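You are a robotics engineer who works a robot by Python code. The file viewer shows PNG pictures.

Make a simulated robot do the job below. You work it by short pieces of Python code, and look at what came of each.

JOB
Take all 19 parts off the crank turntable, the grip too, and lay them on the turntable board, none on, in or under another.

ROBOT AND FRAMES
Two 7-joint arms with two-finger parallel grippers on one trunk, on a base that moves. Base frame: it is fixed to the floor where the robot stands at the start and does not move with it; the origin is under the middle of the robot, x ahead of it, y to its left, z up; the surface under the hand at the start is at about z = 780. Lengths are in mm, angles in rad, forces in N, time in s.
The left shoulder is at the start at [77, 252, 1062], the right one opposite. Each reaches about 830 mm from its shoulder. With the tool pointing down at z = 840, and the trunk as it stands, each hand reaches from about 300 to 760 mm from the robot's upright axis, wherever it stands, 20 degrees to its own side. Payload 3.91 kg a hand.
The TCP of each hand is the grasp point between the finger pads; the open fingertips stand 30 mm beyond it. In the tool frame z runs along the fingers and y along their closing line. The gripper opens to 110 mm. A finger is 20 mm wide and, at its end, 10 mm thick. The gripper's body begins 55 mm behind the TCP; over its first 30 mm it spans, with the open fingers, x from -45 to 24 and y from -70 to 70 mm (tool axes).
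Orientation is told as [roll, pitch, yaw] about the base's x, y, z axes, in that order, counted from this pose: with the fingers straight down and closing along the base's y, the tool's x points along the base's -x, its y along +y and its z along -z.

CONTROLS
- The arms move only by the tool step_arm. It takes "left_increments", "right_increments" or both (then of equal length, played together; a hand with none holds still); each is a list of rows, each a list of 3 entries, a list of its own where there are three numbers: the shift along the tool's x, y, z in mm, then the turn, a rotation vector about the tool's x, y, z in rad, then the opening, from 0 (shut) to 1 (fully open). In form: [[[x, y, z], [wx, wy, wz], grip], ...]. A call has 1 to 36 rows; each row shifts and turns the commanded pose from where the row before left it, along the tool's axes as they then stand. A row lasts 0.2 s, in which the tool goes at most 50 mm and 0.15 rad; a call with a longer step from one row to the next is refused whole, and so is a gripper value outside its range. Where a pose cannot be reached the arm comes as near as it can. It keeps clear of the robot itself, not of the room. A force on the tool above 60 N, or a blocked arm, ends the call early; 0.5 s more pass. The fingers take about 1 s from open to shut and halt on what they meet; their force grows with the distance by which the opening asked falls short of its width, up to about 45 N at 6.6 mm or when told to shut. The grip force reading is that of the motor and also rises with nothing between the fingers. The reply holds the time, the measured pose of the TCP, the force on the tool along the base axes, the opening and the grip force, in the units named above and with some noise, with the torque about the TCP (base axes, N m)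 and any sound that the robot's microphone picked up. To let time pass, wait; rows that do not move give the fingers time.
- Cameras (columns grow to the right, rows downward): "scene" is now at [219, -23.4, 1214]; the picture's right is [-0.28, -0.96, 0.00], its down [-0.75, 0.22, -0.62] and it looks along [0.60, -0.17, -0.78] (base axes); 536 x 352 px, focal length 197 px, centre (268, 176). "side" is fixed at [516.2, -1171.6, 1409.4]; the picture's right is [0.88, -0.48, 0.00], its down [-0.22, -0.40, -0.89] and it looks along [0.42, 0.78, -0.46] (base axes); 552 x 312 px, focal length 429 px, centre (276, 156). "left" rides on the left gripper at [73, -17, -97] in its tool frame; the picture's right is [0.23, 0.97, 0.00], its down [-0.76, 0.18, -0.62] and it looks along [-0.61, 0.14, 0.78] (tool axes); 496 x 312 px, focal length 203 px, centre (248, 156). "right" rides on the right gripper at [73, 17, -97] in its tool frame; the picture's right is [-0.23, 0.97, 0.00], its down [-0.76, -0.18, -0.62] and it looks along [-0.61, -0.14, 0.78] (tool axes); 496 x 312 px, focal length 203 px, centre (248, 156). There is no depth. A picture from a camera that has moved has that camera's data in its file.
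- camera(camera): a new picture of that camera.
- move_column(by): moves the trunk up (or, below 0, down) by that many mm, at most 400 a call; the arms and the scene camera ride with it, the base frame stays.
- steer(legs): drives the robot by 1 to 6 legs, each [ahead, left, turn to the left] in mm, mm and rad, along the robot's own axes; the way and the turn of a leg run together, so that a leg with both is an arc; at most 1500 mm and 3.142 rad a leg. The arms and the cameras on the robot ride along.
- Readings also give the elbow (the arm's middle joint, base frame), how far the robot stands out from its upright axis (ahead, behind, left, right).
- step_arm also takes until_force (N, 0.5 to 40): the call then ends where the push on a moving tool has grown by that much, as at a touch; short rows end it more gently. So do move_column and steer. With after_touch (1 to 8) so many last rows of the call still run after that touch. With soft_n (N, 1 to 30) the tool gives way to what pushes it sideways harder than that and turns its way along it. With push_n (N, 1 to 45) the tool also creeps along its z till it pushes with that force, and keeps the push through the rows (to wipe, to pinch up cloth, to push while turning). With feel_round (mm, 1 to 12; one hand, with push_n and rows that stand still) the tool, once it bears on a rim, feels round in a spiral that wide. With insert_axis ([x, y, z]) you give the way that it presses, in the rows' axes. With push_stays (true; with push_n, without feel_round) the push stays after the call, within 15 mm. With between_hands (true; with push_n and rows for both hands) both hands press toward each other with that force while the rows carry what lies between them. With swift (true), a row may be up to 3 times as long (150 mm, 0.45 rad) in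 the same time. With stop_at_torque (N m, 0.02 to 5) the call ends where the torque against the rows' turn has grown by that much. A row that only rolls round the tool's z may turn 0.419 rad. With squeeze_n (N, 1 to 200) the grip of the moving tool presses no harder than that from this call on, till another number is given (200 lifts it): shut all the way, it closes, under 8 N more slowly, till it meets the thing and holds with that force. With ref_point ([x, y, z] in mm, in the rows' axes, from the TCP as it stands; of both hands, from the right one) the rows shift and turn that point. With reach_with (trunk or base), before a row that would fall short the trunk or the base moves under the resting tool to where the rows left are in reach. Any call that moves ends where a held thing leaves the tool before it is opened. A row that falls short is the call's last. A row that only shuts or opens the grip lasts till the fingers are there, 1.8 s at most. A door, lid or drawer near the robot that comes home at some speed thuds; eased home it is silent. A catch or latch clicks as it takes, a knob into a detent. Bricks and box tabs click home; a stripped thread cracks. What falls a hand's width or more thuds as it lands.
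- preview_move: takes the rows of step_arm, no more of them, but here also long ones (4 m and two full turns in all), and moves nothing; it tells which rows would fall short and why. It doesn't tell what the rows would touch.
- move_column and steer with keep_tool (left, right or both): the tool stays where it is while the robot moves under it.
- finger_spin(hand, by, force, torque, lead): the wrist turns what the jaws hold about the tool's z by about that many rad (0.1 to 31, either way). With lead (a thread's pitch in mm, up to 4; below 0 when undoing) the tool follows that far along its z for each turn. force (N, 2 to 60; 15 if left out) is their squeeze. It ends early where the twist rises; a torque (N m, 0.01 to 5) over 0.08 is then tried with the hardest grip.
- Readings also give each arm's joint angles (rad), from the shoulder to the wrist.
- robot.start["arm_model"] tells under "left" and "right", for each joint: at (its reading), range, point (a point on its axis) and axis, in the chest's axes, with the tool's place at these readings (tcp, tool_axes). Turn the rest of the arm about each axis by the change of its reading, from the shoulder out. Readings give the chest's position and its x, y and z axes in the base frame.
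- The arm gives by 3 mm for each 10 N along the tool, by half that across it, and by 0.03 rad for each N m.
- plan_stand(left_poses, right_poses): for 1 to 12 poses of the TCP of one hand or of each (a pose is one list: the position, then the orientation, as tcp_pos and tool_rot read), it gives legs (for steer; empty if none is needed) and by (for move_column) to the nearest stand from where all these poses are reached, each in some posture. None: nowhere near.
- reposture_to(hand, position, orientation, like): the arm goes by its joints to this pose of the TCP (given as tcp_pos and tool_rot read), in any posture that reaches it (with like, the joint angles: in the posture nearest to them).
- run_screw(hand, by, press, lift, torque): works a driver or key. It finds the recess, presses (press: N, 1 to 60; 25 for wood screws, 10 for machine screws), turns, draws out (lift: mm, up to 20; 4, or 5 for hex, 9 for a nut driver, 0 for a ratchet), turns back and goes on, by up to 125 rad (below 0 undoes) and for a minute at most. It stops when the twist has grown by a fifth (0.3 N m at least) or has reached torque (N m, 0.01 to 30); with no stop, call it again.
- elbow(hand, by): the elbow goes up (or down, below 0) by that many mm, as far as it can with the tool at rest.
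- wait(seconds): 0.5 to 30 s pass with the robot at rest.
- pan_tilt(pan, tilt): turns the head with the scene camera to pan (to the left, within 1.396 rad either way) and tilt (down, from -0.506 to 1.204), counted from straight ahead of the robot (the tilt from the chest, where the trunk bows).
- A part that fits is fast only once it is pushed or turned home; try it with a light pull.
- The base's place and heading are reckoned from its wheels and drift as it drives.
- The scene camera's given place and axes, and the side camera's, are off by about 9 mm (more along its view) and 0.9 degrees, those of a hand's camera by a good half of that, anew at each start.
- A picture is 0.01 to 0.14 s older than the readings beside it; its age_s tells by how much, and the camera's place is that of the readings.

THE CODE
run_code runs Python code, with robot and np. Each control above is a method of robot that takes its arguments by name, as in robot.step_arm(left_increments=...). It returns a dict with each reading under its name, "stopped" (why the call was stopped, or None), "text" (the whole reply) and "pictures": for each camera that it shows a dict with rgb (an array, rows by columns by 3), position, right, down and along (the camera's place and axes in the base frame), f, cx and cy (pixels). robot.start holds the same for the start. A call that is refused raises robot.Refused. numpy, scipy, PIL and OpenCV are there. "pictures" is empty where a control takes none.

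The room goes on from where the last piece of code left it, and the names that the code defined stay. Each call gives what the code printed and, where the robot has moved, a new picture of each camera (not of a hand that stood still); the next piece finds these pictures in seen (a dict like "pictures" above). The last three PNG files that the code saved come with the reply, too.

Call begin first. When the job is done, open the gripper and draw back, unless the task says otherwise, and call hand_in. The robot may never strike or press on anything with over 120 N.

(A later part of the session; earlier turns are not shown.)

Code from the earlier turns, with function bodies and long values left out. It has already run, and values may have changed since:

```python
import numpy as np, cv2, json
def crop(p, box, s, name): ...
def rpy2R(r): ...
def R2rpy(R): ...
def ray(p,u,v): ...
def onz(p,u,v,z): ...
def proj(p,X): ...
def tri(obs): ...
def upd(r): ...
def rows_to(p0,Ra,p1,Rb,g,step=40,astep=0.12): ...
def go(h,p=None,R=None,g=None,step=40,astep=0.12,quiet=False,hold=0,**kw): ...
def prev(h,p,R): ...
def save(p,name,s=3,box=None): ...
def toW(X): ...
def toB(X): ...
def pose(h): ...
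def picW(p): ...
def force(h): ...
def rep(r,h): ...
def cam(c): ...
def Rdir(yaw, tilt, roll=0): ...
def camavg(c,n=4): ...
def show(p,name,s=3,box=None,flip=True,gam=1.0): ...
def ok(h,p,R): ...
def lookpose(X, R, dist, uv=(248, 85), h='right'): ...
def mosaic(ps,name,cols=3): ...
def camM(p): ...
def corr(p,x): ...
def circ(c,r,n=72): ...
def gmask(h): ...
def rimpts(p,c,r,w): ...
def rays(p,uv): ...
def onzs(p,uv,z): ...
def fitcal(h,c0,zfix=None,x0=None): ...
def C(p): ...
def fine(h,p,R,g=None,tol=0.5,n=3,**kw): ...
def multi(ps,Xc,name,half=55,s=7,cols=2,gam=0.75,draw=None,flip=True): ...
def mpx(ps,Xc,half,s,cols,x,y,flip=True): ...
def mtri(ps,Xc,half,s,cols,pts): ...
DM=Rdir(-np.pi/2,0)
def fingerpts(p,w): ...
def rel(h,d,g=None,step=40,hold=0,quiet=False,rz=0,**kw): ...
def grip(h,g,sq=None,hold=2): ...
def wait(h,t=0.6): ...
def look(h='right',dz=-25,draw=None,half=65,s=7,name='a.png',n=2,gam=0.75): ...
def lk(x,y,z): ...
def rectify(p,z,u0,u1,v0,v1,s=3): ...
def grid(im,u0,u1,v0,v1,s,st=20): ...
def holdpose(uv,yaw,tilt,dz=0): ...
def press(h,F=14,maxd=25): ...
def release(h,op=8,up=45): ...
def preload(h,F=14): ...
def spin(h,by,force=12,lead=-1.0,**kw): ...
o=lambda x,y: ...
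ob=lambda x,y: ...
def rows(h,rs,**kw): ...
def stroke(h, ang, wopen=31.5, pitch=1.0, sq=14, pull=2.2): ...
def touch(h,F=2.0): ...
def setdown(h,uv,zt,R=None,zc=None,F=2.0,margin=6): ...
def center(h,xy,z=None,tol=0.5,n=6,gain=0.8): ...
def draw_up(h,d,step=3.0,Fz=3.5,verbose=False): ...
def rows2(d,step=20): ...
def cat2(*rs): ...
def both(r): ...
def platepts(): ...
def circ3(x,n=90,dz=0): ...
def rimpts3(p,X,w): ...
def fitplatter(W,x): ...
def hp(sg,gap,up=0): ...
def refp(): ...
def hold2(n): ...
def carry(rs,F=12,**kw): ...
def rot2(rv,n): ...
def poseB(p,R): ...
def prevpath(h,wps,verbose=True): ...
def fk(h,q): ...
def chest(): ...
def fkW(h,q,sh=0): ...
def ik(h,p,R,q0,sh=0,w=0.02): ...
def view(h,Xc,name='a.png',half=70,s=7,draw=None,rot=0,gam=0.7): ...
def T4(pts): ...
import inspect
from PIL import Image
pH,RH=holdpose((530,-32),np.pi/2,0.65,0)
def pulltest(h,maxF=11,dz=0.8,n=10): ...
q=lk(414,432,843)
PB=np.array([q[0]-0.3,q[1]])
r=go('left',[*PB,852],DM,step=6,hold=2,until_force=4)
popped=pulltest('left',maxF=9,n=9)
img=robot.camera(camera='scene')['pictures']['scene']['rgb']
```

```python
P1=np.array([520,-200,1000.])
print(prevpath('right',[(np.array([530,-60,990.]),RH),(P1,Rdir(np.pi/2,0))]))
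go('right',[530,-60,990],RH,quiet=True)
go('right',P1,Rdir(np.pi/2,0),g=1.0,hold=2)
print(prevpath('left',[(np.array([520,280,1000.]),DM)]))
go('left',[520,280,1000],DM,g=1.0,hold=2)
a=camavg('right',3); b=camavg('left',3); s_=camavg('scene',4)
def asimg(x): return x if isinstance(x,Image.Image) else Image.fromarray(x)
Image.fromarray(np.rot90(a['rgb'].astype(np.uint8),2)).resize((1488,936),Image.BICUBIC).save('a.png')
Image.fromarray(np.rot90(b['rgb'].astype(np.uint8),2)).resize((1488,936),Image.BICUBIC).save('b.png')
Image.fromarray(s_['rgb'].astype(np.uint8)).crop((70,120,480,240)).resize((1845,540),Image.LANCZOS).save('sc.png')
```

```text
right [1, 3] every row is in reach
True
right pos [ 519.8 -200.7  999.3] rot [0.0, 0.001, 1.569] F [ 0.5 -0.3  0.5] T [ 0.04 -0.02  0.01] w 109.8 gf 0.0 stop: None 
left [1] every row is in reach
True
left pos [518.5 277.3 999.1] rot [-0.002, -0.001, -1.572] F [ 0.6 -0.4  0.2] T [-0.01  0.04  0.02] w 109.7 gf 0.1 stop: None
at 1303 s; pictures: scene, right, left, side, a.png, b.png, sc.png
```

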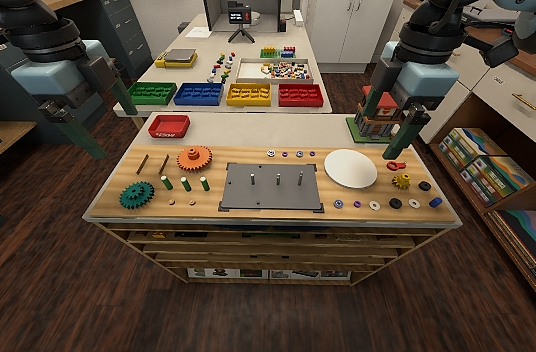

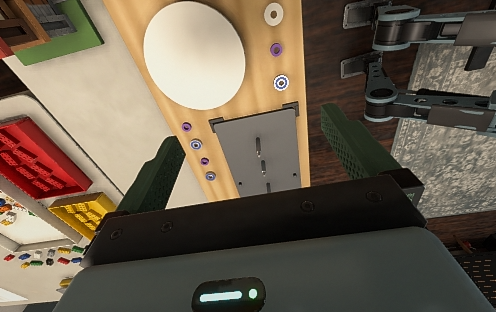

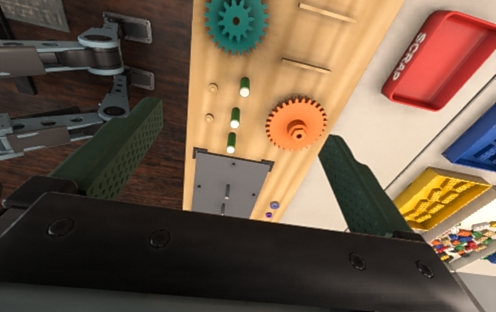

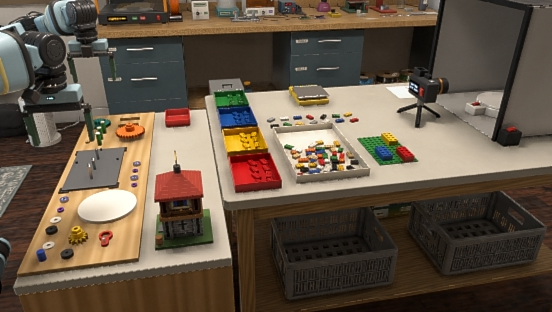

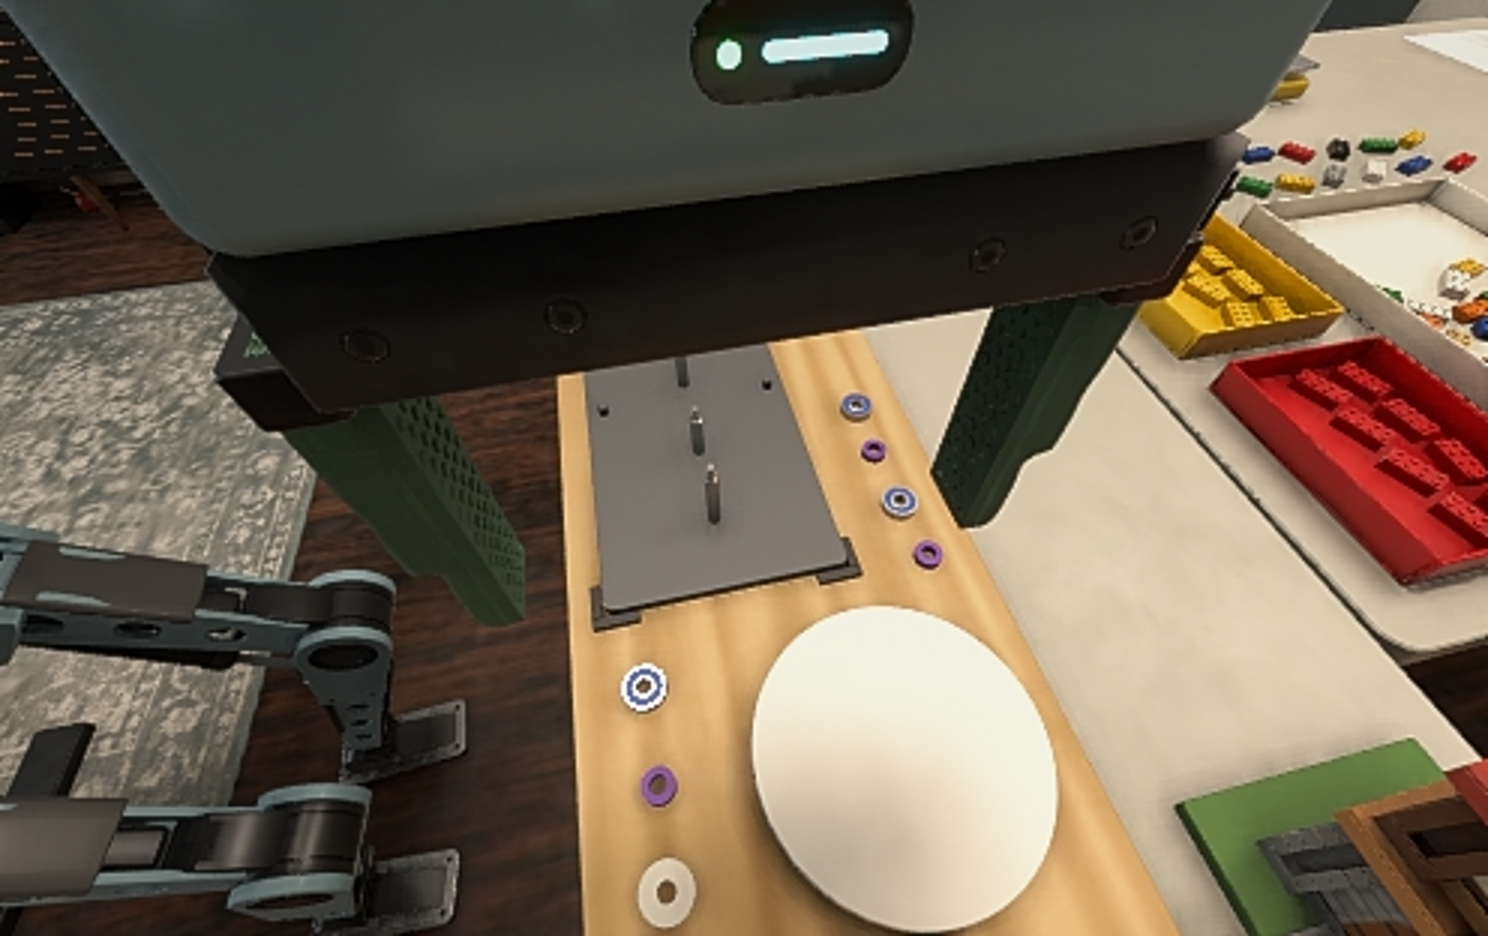

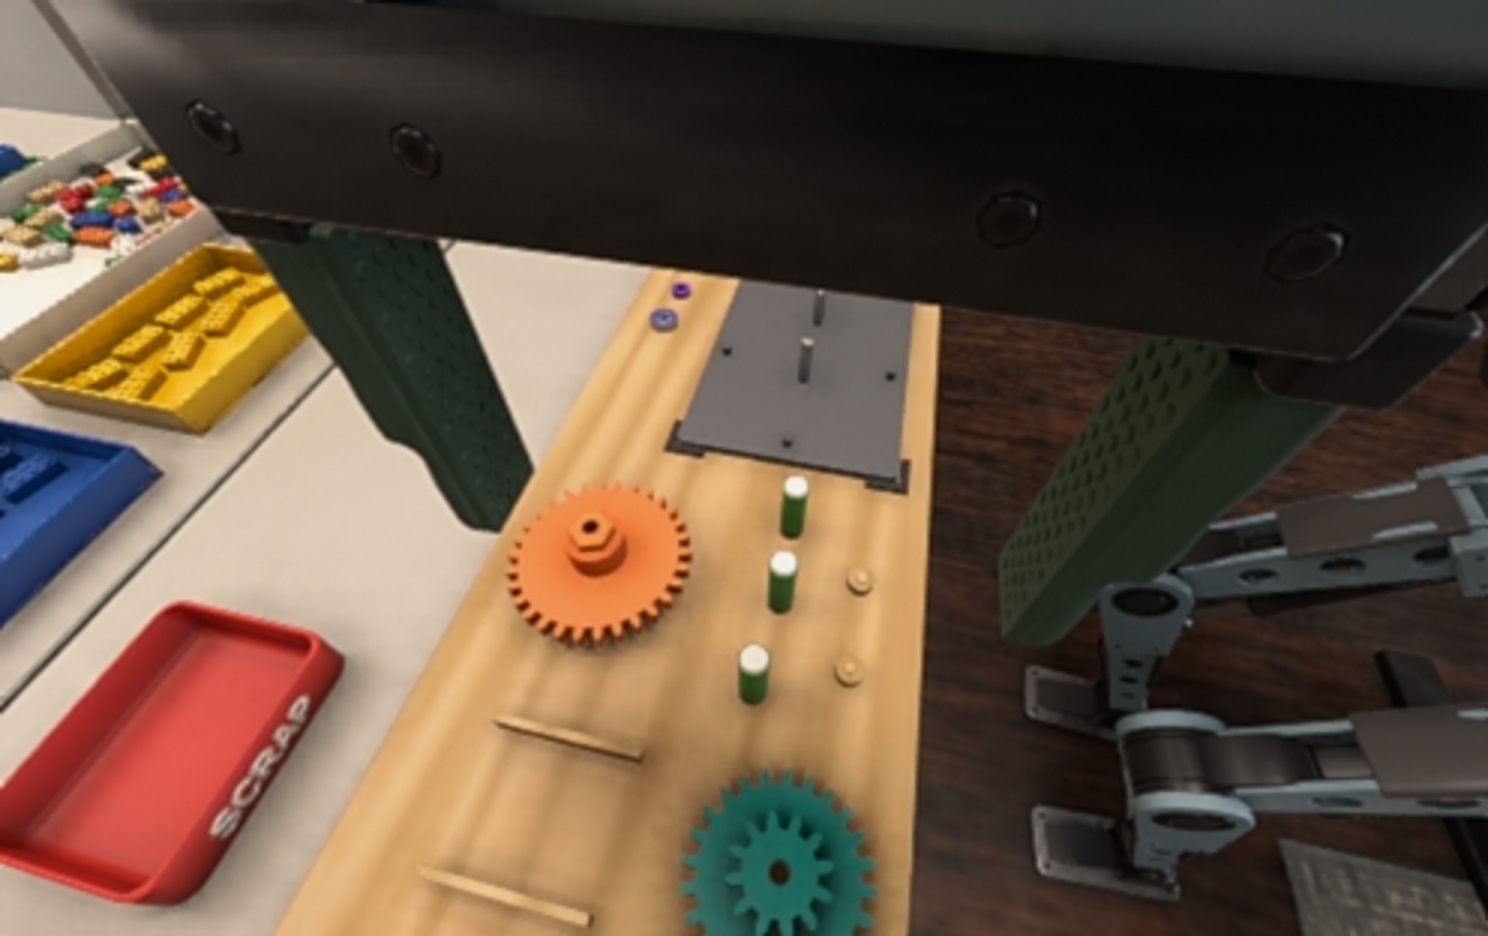

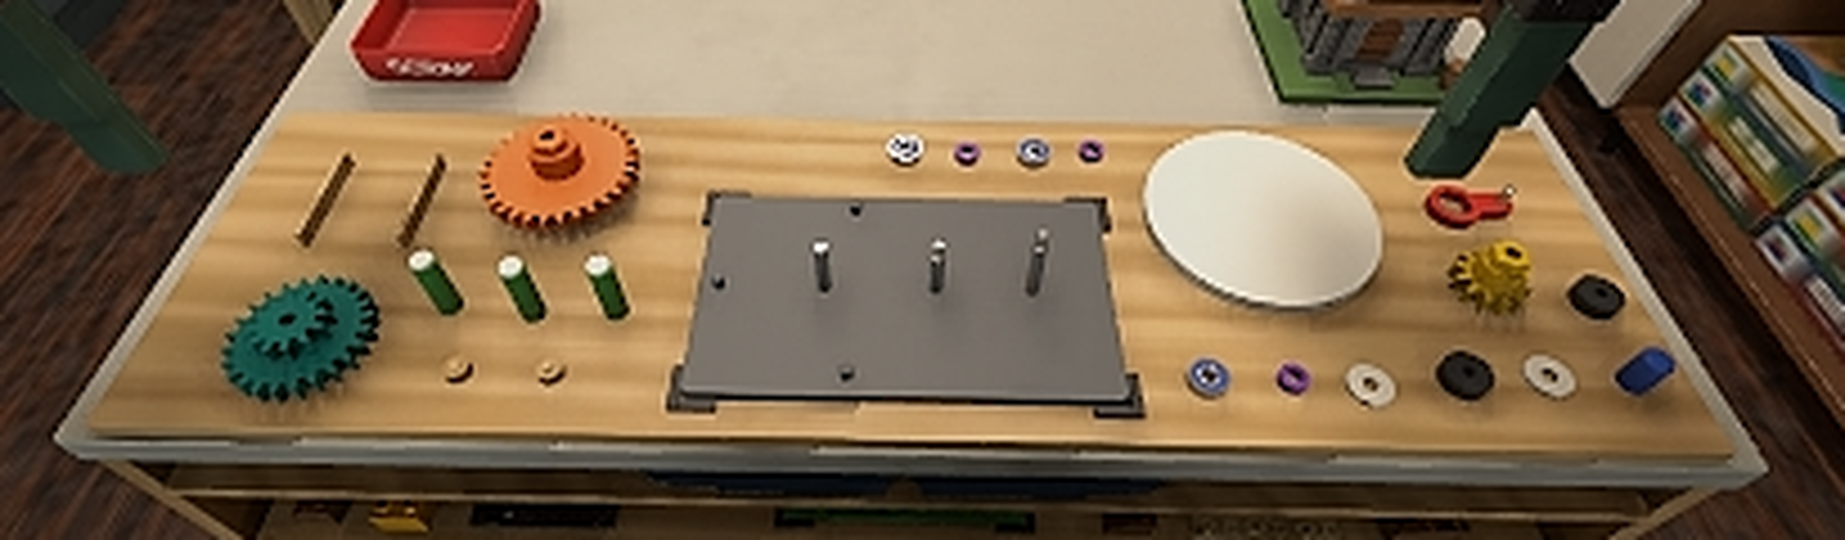

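```python
for h,p,R in (('left',[420,300,1010],DM),('right',[420,-260,1010],Rdir(np.pi/2,0))):
    if ok(h,p,R): go(h,p,R,hold=1)
    else: print(h,'not in reach')
r=robot.wait(seconds=4); print([l for l in r['text'].split('\n') if 'heard' in l])
s_=camavg('scene',4)
Image.fromarray(s_['rgb'].astype(np.uint8)).crop((70,100,480,240)).resize((1845,630),Image.LANCZOS).save('sc.png')
d_=camavg('side',4)
Image.fromarray(d_['rgb'].astype(np.uint8)).crop((0,90,240,290)).resize((1200,1000),Image.LANCZOS).save('sd.png')
```

```text
left pos [ 421.2  301.1 1009.9] rot [0.0, -0.001, -1.572] F [0.2 0.2 0.5] T [ 0.01  0.04 -0.01] w 109.7 gf 0.1 stop: None 
right pos [ 421.7 -259.3 1011. ] rot [0.0, 0.003, 1.571] F [-0.1 -0.5 -0.9] T [0.02 0.04 0.01] w 109.8 gf 0.1 stop: None 
[]
at 1310 s; pictures: scene, right, left, side, sc.png, sd.png
```

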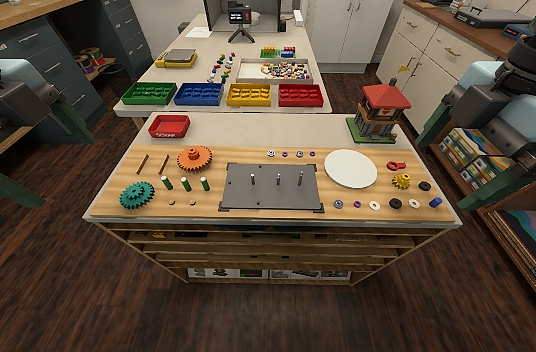

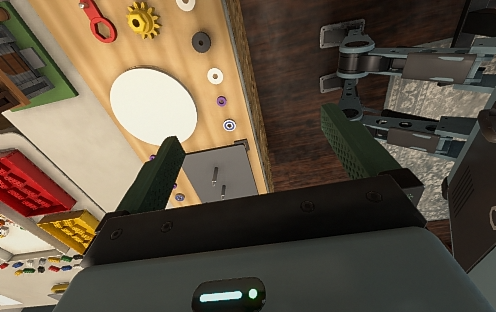

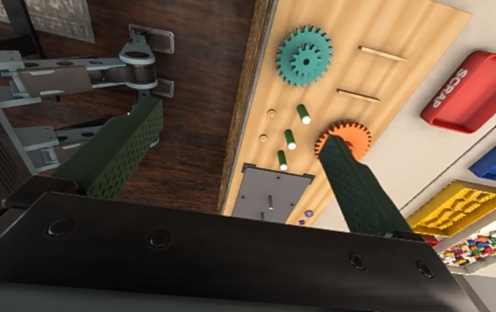

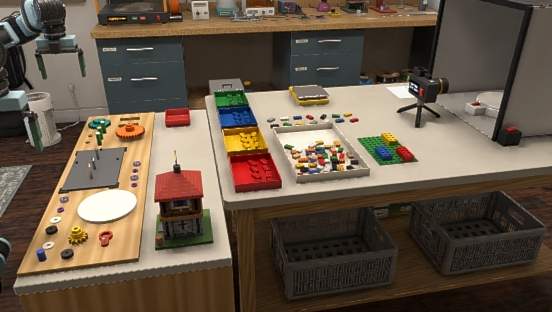

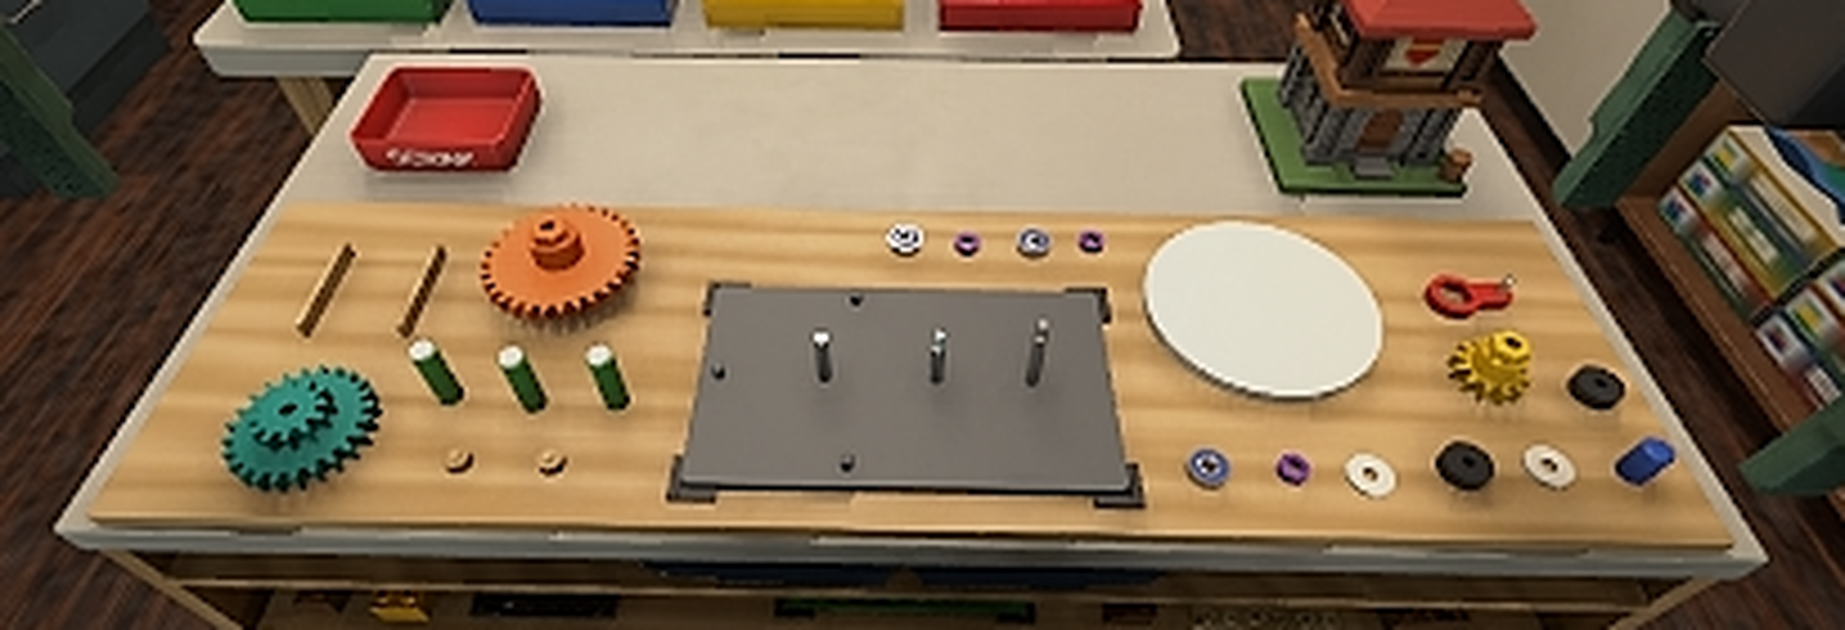

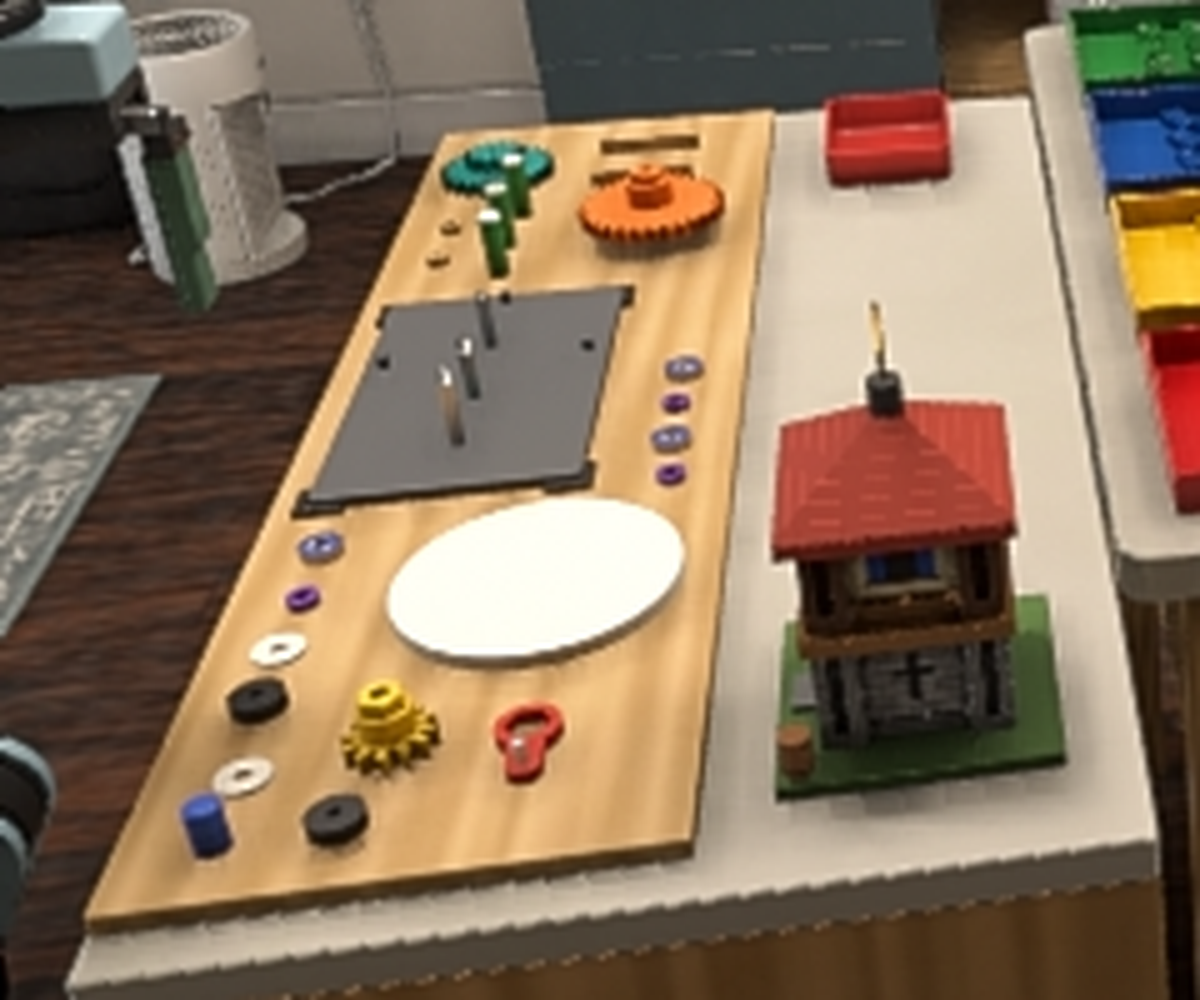

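Request:
hand_in()

```text
Handed in.
```

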